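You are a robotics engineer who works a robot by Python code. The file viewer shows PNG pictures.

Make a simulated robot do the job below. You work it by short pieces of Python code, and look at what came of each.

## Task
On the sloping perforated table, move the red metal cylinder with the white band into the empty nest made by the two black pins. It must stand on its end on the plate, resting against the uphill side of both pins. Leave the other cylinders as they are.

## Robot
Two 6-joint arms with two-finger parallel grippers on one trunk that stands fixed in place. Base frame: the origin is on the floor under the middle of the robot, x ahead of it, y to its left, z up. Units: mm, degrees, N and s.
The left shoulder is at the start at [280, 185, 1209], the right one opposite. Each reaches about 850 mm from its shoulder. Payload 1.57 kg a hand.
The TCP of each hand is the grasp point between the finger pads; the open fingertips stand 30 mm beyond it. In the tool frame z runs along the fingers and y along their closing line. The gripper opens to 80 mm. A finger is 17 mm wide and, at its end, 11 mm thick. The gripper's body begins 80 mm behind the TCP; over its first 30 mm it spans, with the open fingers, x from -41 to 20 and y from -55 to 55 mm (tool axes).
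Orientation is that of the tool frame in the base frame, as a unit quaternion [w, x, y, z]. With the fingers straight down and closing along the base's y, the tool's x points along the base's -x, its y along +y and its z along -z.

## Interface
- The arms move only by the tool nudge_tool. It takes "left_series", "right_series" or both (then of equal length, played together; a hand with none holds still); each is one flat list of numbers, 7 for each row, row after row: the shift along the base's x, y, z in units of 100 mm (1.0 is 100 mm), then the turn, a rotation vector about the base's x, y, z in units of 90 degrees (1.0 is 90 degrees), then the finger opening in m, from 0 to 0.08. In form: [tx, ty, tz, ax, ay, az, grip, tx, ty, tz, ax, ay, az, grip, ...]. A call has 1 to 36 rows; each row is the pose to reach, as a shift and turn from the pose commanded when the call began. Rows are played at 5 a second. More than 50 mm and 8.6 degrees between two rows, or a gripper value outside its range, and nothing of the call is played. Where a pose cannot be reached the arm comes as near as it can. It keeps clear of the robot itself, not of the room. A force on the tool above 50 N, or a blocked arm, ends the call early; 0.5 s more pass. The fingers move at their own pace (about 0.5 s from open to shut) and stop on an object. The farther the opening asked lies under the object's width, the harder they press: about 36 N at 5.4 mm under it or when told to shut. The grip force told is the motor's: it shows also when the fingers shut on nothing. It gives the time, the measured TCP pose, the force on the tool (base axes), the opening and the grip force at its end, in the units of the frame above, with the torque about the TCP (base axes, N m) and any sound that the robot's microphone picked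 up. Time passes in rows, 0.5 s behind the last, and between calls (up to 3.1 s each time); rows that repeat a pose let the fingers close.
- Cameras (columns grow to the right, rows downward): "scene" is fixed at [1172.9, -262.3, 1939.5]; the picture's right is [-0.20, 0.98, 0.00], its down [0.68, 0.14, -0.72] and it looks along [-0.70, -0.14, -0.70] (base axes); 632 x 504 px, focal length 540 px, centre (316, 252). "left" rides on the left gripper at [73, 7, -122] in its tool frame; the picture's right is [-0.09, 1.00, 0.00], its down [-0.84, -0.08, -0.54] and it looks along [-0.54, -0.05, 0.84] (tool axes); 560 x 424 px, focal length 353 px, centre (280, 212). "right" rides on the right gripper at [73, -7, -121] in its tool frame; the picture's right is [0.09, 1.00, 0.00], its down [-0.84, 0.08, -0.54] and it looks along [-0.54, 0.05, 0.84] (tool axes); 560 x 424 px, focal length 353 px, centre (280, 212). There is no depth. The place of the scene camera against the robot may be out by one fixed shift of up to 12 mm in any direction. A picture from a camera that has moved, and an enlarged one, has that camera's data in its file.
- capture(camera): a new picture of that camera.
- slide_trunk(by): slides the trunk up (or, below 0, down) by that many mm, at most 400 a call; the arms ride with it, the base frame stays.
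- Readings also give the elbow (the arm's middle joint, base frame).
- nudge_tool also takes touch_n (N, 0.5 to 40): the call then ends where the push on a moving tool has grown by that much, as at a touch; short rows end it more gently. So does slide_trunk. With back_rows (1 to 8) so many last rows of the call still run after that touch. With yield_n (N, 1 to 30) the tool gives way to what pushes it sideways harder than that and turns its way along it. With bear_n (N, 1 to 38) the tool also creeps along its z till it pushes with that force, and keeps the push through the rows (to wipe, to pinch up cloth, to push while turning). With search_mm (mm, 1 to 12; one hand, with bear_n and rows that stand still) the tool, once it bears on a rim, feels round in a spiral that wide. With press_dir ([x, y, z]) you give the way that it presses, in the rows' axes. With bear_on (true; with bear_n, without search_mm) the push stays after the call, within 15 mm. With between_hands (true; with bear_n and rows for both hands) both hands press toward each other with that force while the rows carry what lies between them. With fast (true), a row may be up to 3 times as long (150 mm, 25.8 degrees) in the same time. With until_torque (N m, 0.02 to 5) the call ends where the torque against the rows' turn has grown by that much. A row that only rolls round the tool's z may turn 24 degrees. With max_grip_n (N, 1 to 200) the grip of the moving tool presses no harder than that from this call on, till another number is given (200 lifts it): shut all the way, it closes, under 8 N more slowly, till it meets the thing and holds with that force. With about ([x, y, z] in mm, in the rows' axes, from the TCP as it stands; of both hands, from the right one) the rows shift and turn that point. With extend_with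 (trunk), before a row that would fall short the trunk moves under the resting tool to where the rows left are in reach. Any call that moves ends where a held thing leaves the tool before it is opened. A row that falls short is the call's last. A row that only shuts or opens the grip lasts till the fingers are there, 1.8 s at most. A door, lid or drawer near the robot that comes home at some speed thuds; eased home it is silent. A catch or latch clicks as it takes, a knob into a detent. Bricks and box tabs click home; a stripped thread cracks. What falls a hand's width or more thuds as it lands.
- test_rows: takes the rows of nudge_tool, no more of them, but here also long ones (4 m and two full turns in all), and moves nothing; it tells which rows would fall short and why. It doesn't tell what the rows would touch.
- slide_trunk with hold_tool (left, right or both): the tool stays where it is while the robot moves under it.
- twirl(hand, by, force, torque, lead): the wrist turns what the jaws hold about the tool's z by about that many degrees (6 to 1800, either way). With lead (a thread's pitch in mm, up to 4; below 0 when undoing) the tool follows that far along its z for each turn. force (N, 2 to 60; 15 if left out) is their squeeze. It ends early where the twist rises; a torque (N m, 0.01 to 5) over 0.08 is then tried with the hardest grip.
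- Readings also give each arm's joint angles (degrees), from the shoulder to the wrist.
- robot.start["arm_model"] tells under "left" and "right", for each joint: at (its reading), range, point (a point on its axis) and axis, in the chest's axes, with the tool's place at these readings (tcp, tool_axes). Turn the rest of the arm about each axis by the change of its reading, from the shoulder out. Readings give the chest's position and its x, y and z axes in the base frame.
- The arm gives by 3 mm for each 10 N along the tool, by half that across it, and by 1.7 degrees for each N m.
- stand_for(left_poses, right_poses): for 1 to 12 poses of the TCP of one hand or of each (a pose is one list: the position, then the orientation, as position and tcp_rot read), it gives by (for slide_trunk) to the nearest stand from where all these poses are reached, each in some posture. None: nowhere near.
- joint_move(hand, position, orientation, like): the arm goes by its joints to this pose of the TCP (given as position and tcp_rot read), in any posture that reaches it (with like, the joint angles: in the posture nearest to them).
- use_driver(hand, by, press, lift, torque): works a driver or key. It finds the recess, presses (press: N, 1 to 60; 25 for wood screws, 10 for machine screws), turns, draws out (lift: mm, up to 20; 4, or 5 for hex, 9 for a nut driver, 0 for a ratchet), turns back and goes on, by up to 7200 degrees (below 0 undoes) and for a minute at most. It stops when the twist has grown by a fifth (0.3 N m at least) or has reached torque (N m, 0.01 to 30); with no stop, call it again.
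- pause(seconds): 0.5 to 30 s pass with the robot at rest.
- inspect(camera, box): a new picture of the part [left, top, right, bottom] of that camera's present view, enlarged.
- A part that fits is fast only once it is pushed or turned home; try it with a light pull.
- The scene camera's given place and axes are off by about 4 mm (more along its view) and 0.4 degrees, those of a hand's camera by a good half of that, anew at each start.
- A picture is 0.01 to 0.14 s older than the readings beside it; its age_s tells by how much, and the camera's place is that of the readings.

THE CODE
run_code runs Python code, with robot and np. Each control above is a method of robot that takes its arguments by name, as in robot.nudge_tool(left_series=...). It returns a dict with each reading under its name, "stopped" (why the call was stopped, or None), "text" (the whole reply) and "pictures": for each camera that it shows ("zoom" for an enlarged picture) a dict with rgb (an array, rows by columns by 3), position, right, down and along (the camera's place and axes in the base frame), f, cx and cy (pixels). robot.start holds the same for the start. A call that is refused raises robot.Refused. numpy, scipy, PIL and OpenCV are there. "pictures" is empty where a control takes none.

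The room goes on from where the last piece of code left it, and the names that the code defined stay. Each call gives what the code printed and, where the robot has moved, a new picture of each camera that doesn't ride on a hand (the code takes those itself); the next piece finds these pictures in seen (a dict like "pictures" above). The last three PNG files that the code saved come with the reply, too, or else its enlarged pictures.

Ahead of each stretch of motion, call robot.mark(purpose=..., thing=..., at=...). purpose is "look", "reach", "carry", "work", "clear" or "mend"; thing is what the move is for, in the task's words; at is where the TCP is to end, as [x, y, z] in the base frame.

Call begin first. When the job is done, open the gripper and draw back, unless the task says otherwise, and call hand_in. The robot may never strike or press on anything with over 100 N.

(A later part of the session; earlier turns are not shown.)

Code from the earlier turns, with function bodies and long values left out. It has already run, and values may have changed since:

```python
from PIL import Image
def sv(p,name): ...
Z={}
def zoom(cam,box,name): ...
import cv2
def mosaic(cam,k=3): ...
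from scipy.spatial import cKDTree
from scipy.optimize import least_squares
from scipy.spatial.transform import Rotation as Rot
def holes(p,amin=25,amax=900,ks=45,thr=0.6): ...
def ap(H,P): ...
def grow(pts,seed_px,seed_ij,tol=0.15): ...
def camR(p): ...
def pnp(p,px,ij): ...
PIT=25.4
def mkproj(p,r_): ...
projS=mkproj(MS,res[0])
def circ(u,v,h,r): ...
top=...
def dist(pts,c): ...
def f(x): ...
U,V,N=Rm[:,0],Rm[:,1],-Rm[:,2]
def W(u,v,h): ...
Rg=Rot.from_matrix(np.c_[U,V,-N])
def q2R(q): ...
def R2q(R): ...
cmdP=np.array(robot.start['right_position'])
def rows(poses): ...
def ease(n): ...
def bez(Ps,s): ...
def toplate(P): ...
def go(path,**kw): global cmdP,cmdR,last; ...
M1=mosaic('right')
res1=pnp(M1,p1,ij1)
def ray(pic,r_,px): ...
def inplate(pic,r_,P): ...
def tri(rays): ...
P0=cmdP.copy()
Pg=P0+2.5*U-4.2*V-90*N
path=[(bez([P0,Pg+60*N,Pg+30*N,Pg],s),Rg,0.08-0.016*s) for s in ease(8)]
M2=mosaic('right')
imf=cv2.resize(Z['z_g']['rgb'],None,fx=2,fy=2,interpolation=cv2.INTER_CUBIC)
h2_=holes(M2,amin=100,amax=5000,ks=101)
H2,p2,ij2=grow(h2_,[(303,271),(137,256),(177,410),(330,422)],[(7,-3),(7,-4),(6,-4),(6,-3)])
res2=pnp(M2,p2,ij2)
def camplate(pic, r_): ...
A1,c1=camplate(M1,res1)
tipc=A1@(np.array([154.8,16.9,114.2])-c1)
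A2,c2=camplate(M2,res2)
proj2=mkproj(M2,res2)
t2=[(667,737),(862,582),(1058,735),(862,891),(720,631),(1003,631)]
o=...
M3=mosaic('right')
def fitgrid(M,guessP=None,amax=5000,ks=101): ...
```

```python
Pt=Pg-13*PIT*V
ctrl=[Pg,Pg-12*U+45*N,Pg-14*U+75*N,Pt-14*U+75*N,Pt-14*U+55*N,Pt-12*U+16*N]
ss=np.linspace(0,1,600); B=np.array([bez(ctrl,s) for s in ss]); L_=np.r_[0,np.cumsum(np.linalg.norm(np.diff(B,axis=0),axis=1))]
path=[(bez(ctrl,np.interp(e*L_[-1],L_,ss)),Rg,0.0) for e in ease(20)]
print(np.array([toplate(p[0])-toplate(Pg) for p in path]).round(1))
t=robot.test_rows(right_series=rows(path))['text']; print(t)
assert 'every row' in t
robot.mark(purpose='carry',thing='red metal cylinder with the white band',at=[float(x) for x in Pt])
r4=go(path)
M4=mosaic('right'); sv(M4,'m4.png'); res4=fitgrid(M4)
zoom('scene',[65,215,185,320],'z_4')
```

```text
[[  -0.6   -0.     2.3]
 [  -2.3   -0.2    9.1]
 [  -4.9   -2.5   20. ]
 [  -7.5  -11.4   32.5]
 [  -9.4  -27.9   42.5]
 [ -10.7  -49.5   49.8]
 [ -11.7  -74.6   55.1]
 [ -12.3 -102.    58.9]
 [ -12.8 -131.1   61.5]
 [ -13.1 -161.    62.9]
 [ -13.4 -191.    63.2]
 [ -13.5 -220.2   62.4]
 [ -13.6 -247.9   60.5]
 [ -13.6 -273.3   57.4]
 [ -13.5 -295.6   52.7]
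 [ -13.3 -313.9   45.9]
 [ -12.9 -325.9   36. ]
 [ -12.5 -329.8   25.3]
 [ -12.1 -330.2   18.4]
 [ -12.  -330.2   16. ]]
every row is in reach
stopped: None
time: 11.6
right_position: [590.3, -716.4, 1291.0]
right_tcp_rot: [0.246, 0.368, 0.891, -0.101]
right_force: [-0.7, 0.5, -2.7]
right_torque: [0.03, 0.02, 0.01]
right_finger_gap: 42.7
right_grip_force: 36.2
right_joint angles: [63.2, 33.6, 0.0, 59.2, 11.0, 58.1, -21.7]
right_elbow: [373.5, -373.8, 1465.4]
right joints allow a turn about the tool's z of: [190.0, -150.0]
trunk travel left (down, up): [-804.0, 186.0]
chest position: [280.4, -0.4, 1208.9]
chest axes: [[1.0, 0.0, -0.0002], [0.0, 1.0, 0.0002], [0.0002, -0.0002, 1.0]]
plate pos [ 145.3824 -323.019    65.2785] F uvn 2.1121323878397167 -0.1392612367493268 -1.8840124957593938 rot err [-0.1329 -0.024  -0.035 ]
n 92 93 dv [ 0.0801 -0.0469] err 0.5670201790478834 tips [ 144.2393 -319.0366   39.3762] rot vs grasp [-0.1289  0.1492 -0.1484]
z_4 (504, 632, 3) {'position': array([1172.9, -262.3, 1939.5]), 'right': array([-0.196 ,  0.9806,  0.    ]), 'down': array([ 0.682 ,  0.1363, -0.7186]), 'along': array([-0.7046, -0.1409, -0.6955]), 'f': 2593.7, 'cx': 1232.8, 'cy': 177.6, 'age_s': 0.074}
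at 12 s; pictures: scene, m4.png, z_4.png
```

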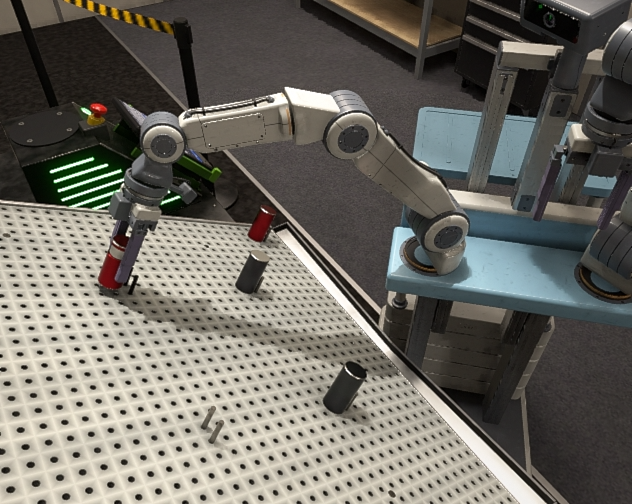

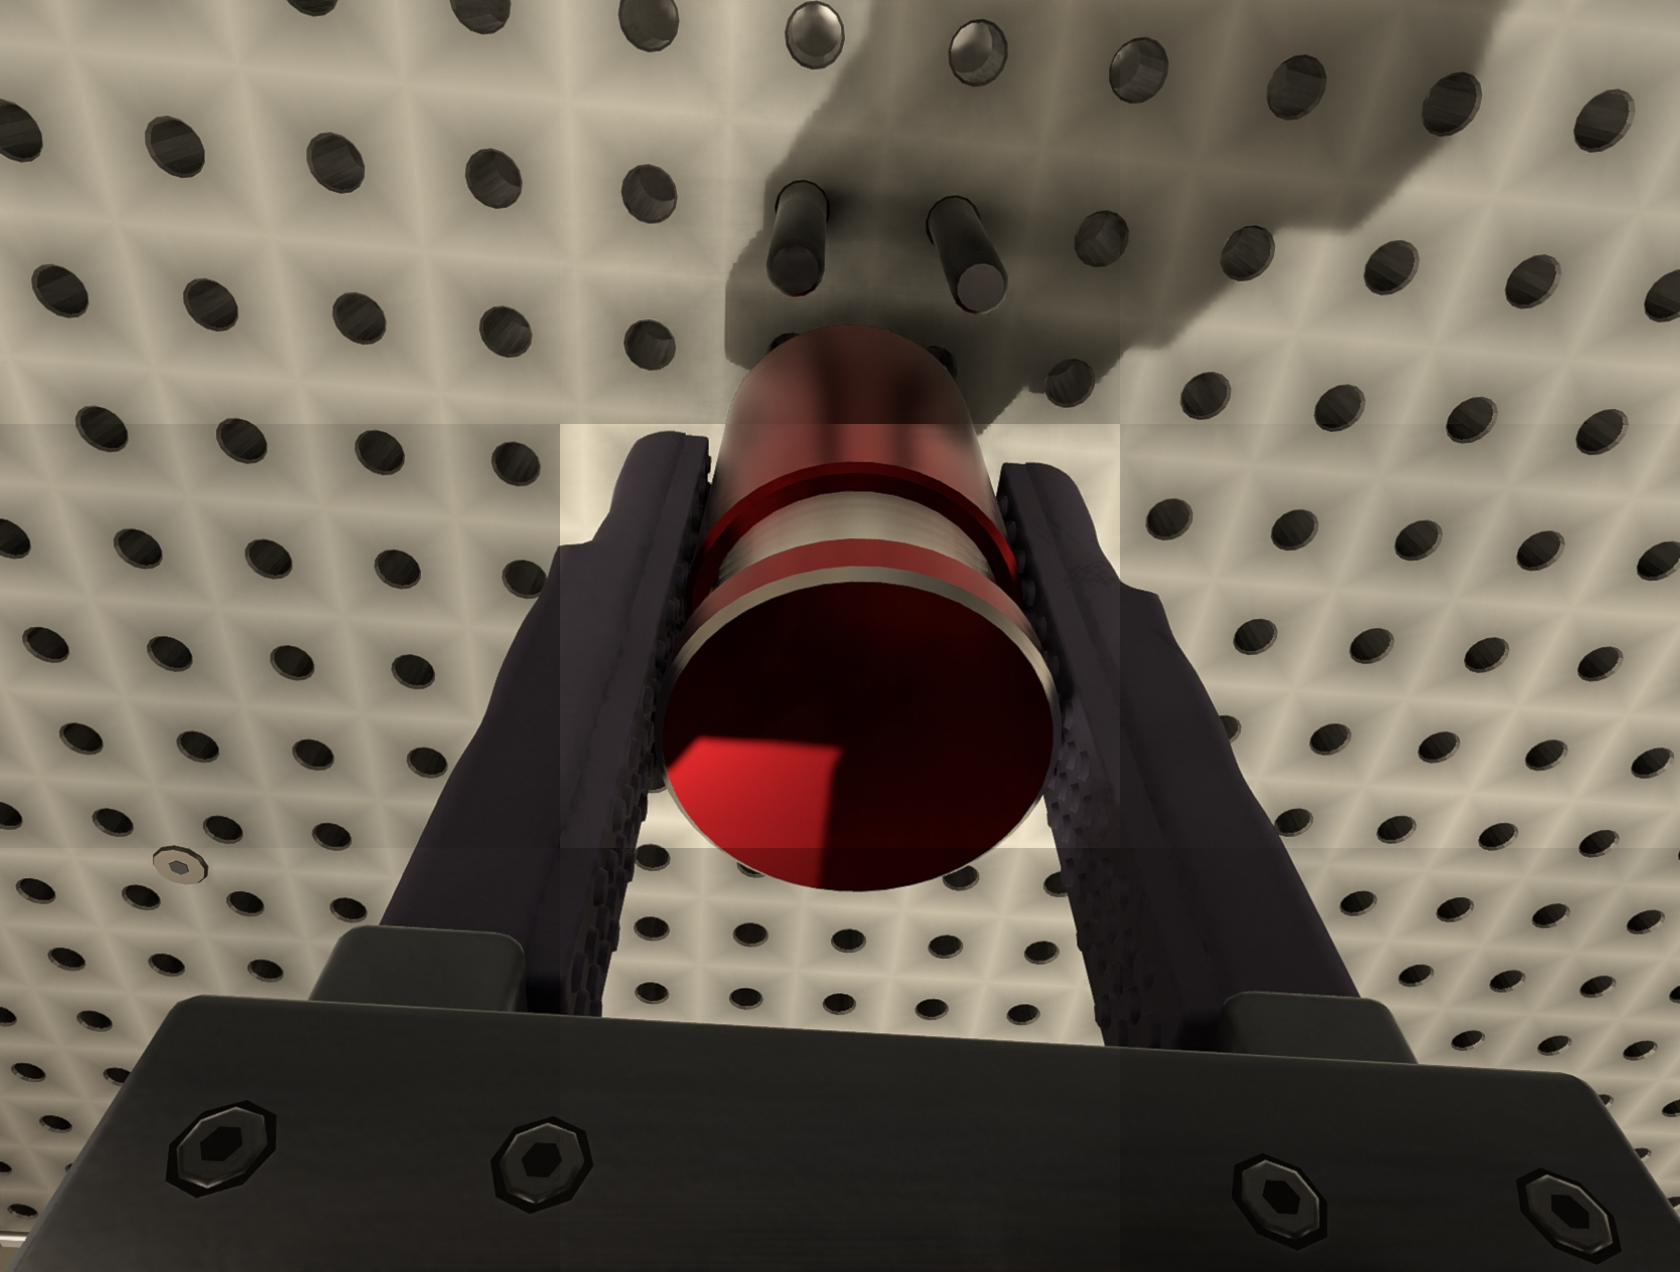

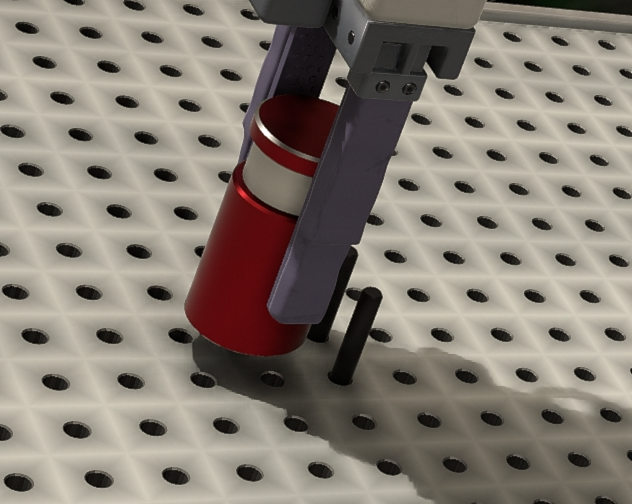

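```python
P0=cmdP.copy(); Ps=P0+13.2*U+1.6*V-15.0*N
path=[(bez([P0,P0+11*U+1.6*V-9*N,Ps],s),Rg,0.0) for s in ease(7)]
robot.mark(purpose='carry',thing='red metal cylinder with the white band',at=[float(x) for x in Ps])
r5=go(path,touch_n=6)
M5=mosaic('right'); sv(M5,'m5.png'); res5=fitgrid(M5)
zoom('scene',[75,220,175,310],'z_5')
```

```text
stopped: None
time: 13.2
right_position: [587.2, -711.9, 1273.6]
right_tcp_rot: [0.249, 0.368, 0.89, -0.103]
right_force: [0.4, -2.1, -0.8]
right_torque: [-0.12, -0.05, -0.01]
right_finger_gap: 42.7
right_grip_force: 36.0
right_joint angles: [63.1, 32.0, 0.0, 65.6, 11.7, 53.0, -22.7]
right_elbow: [371.3, -367.2, 1471.0]
right joints allow a turn about the tool's z of: [190.0, -150.0]
trunk travel left (down, up): [-804.0, 186.0]
chest position: [280.3, -0.3, 1209.0]
chest axes: [[1.0, 0.0, -0.0001], [0.0, 1.0, 0.0002], [0.0001, -0.0002, 1.0]]
plate pos [ 158.9113 -322.0151   53.0891] F uvn -1.1072450386031887 -1.2026981879457221 -1.5929612340545816 rot err [-0.0438 -0.4428 -0.014 ]
n 82 83 dv [ 0.1345 -0.0118] err 0.727476282991391 tips [ 157.6823 -316.5961   26.1528] rot vs grasp [-0.2178  0.413  -0.1337]
z_5 (504, 632, 3) {'position': array([1172.9, -262.3, 1939.5]), 'right': array([-0.196 ,  0.9806,  0.    ]), 'down': array([ 0.682 ,  0.1363, -0.7186]), 'along': array([-0.7046, -0.1409, -0.6955]), 'f': 3026.0, 'cx': 1385.6, 'cy': 179.2, 'age_s': 0.07}
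at 13 s; pictures: scene, m5.png, z_5.png
```

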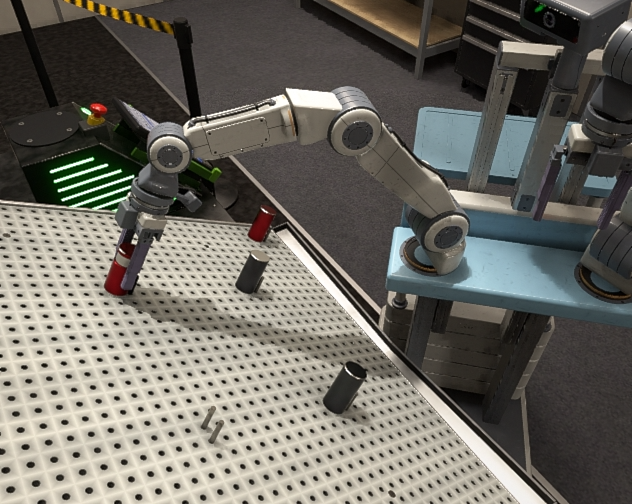

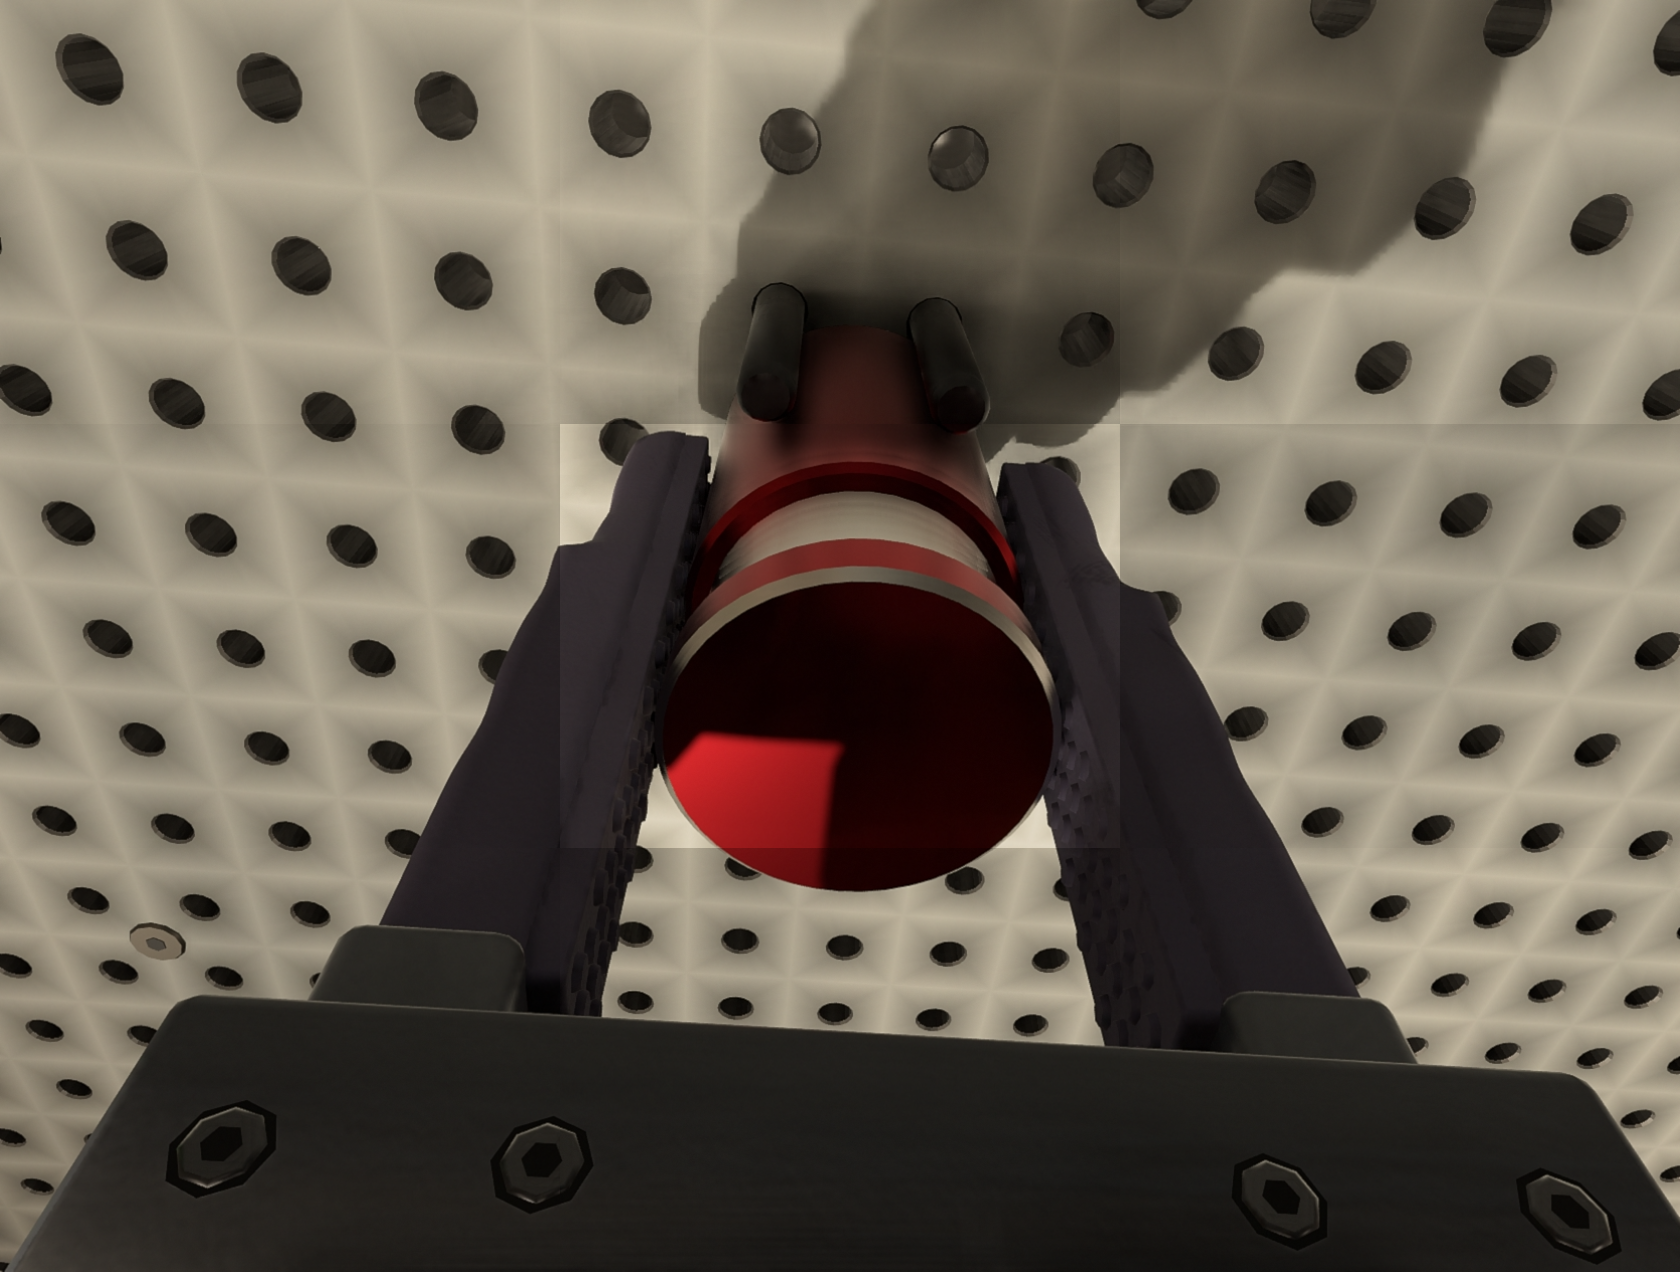

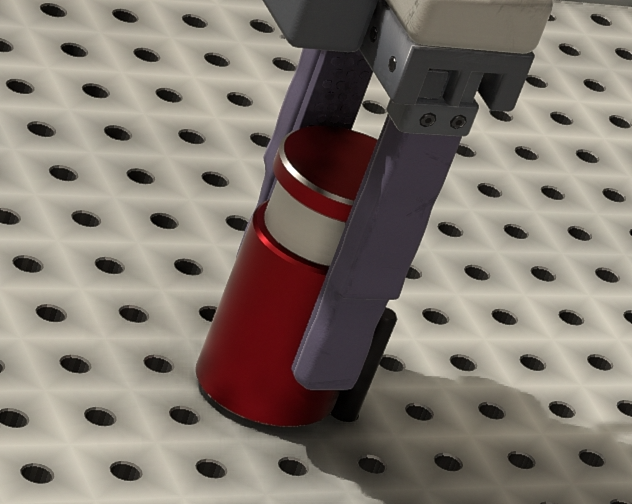

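```python
P0=cmdP.copy(); Ps=P0-1.0*V-2.6*N
path=[(P0+(Ps-P0)*s,Rg,0.0) for s in (0.4,0.75,1.0)]
robot.mark(purpose='carry',thing='red metal cylinder with the white band',at=[float(x) for x in Ps])
r6=go(path,touch_n=6)
M6=mosaic('right'); res6=fitgrid(M6)
zoom('scene',[75,220,175,310],'z_6'); zoom('right',[200,70,380,210],'z_6r')
```

```text
stopped: None
time: 14.0
right_position: [589.3, -712.1, 1271.9]
right_tcp_rot: [0.249, 0.368, 0.89, -0.103]
right_force: [-0.2, -0.6, 3.3]
right_torque: [-0.04, -0.03, 0.01]
right_finger_gap: 42.7
right_grip_force: 35.4
right_joint angles: [63.1, 32.2, 0.0, 65.6, 11.7, 52.9, -22.8]
right_elbow: [372.8, -367.2, 1469.5]
right joints allow a turn about the tool's z of: [190.0, -150.0]
trunk travel left (down, up): [-804.0, 186.0]
chest position: [280.2, -0.1, 1209.0]
chest axes: [[1.0, 0.0, 0.0], [0.0, 1.0, 0.0], [0.0, 0.0, 1.0]]
plate pos [ 158.3845 -320.6716   50.7962] F uvn -1.9331362062879494 -0.5678557027883157 2.688963426443248 rot err [-0.0438 -0.4428 -0.014 ]
n 78 81 dv [0.0912 0.0172] err 0.6015797452590842 tips [ 157.8004 -316.7283   24.8665] rot vs grasp [-0.1983  0.4542 -0.1052]
z_6 (504, 632, 3) {'position': array([1172.9, -262.3, 1939.5]), 'right': array([-0.196 ,  0.9806,  0.    ]), 'down': array([ 0.682 ,  0.1363, -0.7186]), 'along': array([-0.7046, -0.1409, -0.6955]), 'f': 3026.0, 'cx': 1385.6, 'cy': 179.2, 'age_s': 0.068}
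z_6r (424, 560, 3) {'position': array([ 495.7, -626.8, 1338.6]), 'right': array([ 0.6477,  0.7606, -0.0459]), 'down': array([ 0.3617, -0.2539,  0.897 ]), 'along': array([ 0.6706, -0.5976, -0.4395]), 'f': 1070.1, 'cx': 249.7, 'cy': 430.1, 'age_s': 0.047}
at 14 s; pictures: scene, z_6.png, z_6r.png
```

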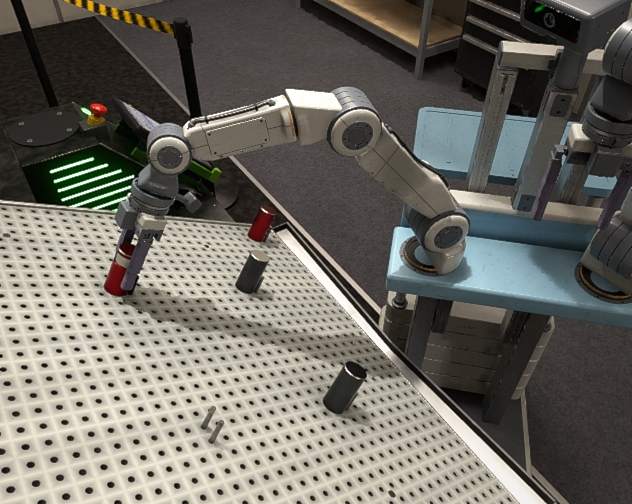

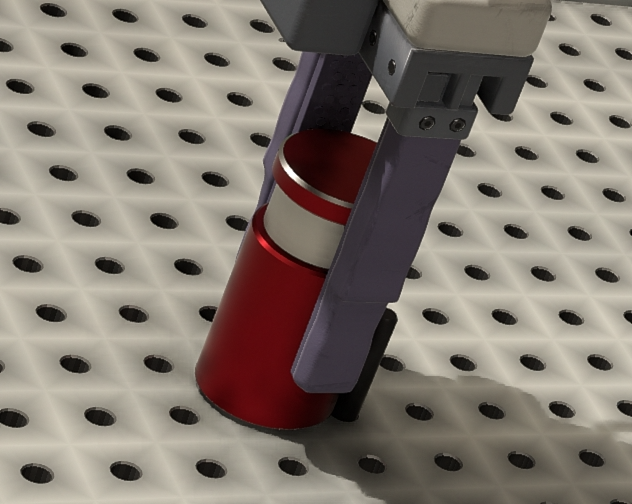

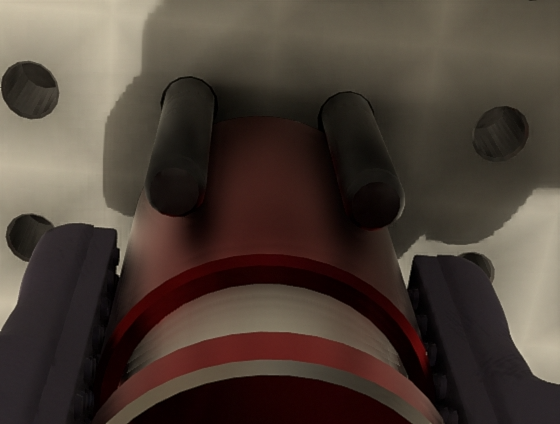

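```python
P0=cmdP.copy(); Pe=P0+150*N
path=[(P0,Rg,0.066)]+[(P0+(Pe-P0)*s,Rg,0.08) for s in ease(8)]
t=robot.test_rows(right_series=rows(path))['text']; print(t); assert 'every row' in t
robot.mark(purpose='clear',thing='red metal cylinder with the white band',at=[float(x) for x in Pe])
r7=go(path)
M7=mosaic('right'); sv(M7,'m7.png'); res7=fitgrid(M7,ks=61,amax=2500)
p=zoom('scene',[80,225,165,305],'z_7')
im7=cv2.resize(p['rgb'],None,fx=2,fy=2,interpolation=cv2.INTER_CUBIC)
for c in (circ(157.8,-12.5*PIT,85.4,20.3),circ(157.3,-12.5*PIT,1,21.35)):
    for q in projS(c[::16],p,2): cv2.circle(im7,tuple(int(t) for t in q),1,(0,255,0),-1)
Image.fromarray(im7).save('o7.png')
```

```text
every row is in reach
stopped: None
time: 17.4
right_position: [532.6, -657.3, 1397.5]
right_tcp_rot: [0.246, 0.369, 0.891, -0.099]
right_force: [-0.1, -0.1, 0.2]
right_torque: [0.01, 0.01, 0.02]
right_finger_gap: 79.5
right_grip_force: 0.0
right_joint angles: [66.5, 20.0, 0.0, 60.3, 11.7, 71.2, -22.4]
right_elbow: [337.7, -317.9, 1508.7]
right joints allow a turn about the tool's z of: [190.0, -150.0]
trunk travel left (down, up): [-804.0, 186.0]
chest position: [280.3, -0.2, 1208.9]
chest axes: [[1.0, 0.0, -0.0001], [0.0, 1.0, 0.0001], [0.0001, -0.0001, 1.0]]
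plate pos [ 161.7447 -322.042   199.0532] F uvn -0.10234805405608709 -0.1415421753925964 0.1717285311649282 rot err [-0.3089  0.0722  0.1233]
n 262 262 dv [ 0.0403 -0.0215] err 0.29252118358085183 tips [ 161.9269 -317.8114  172.2839] rot vs grasp [0.0048 0.068  0.0652]
z_7 (504, 632, 3) {'position': array([1172.9, -262.3, 1939.5]), 'right': array([-0.196 ,  0.9806,  0.    ]), 'down': array([ 0.682 ,  0.1363, -0.7186]), 'along': array([-0.7046, -0.1409, -0.6955]), 'f': 3404.2, 'cx': 1535.0, 'cy': 170.1, 'age_s': 0.099}
at 17 s; pictures: scene, m7.png, z_7.png, o7.png
```

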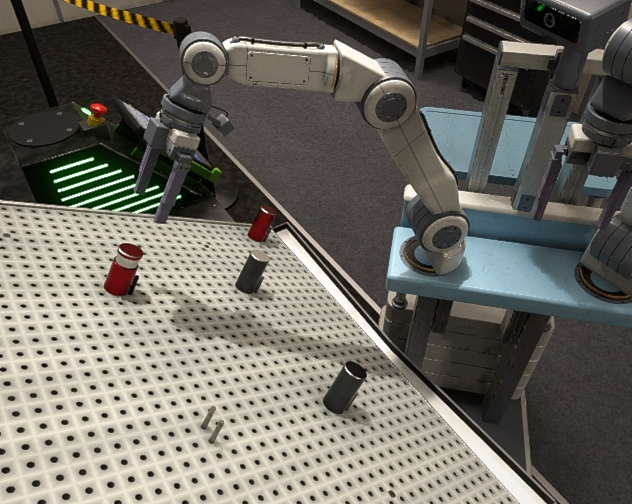

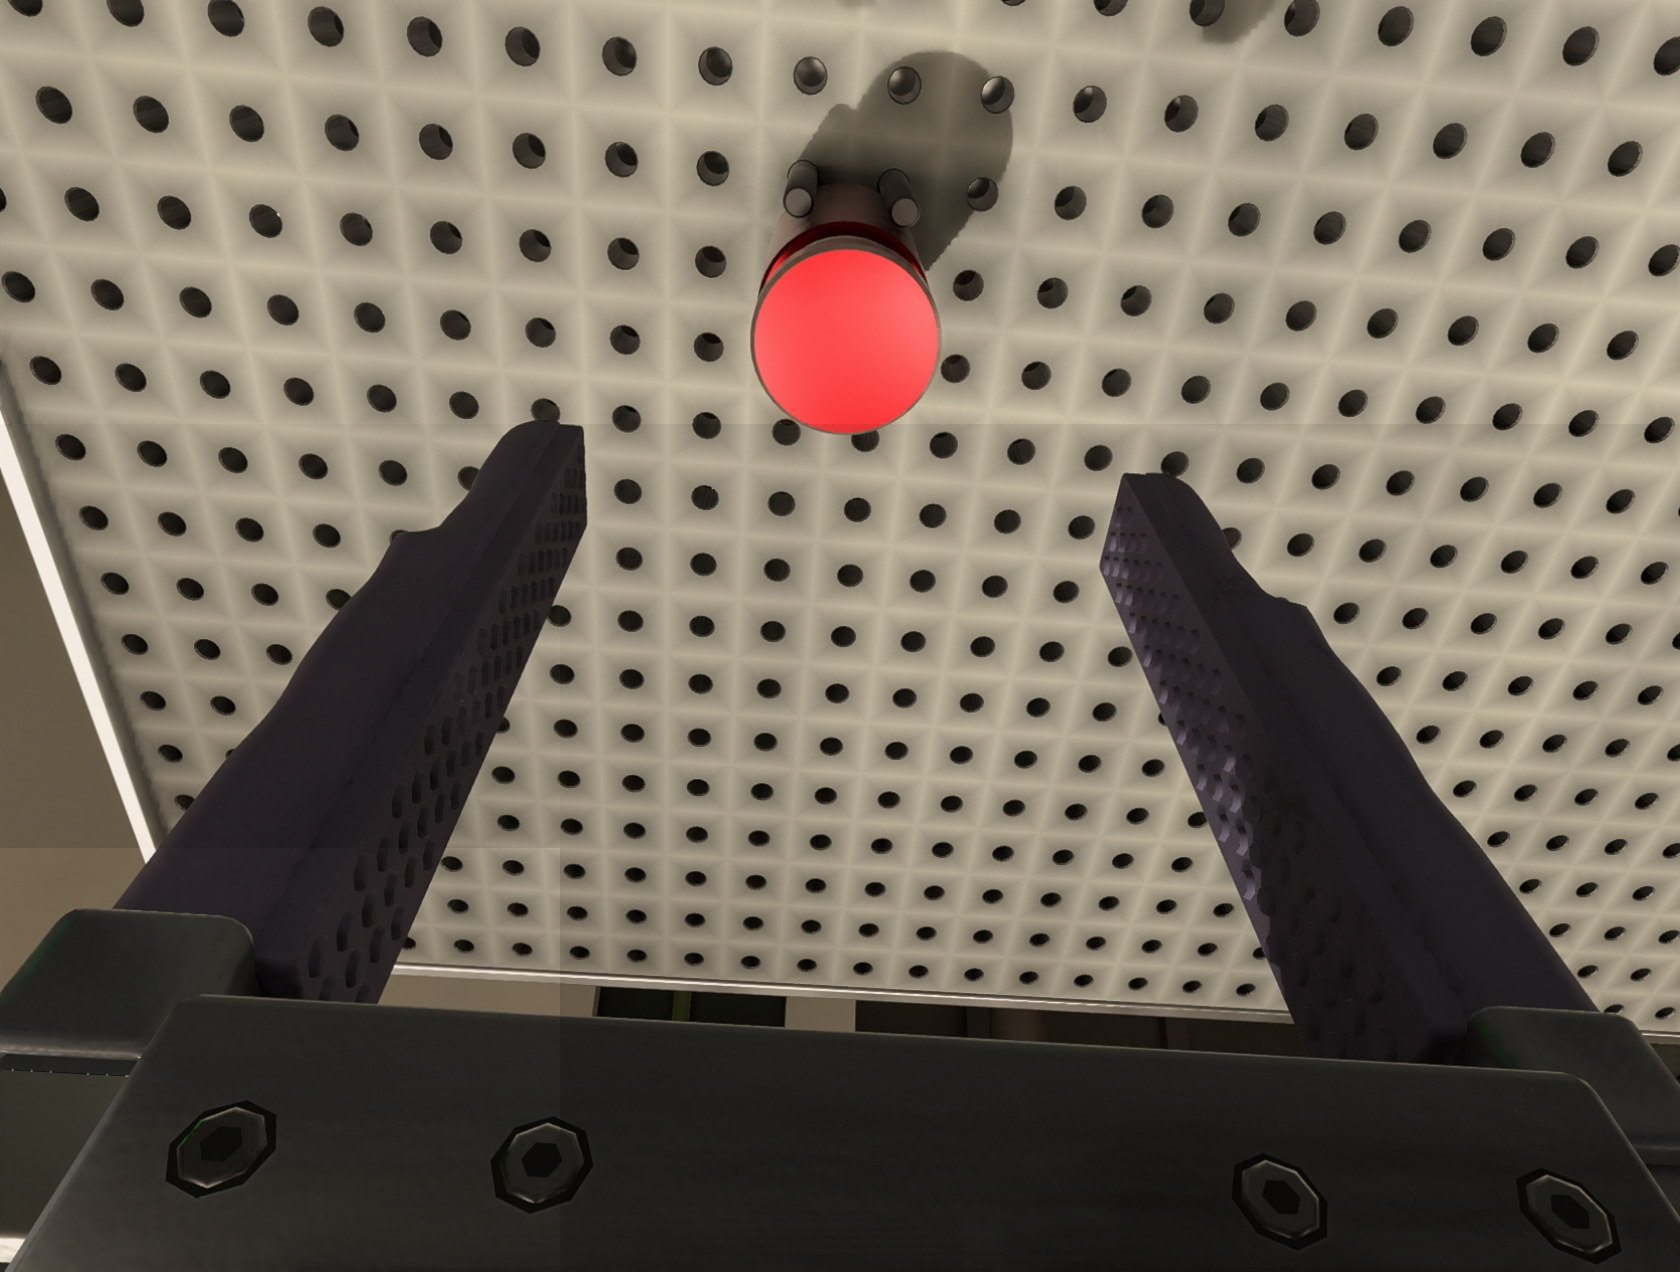

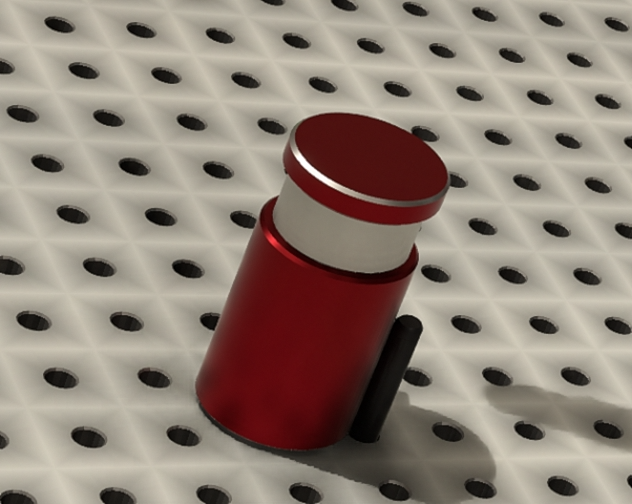

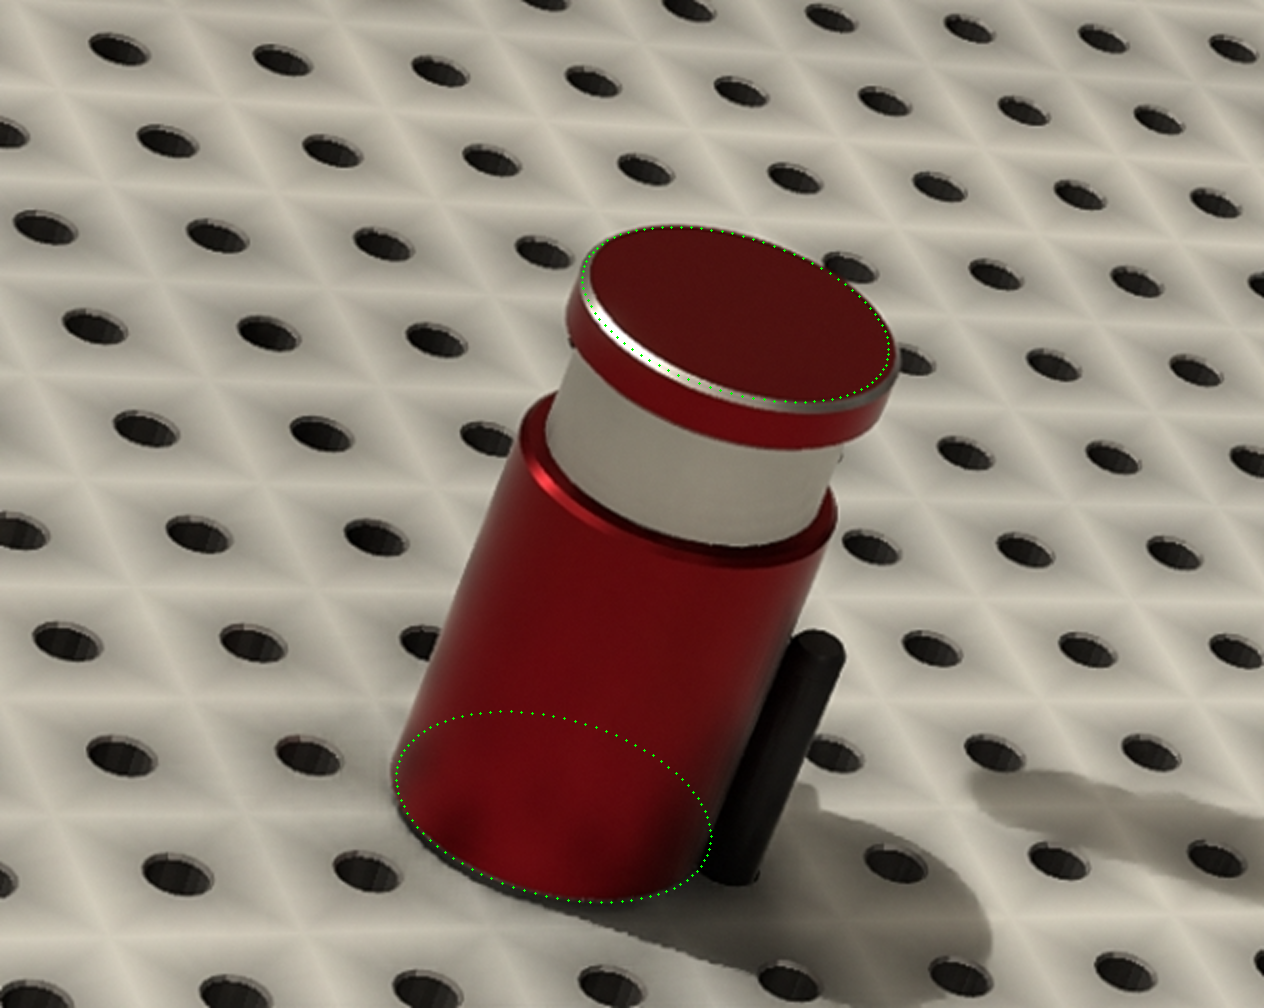

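Request:
hand_in()

```text
Handed in.
```

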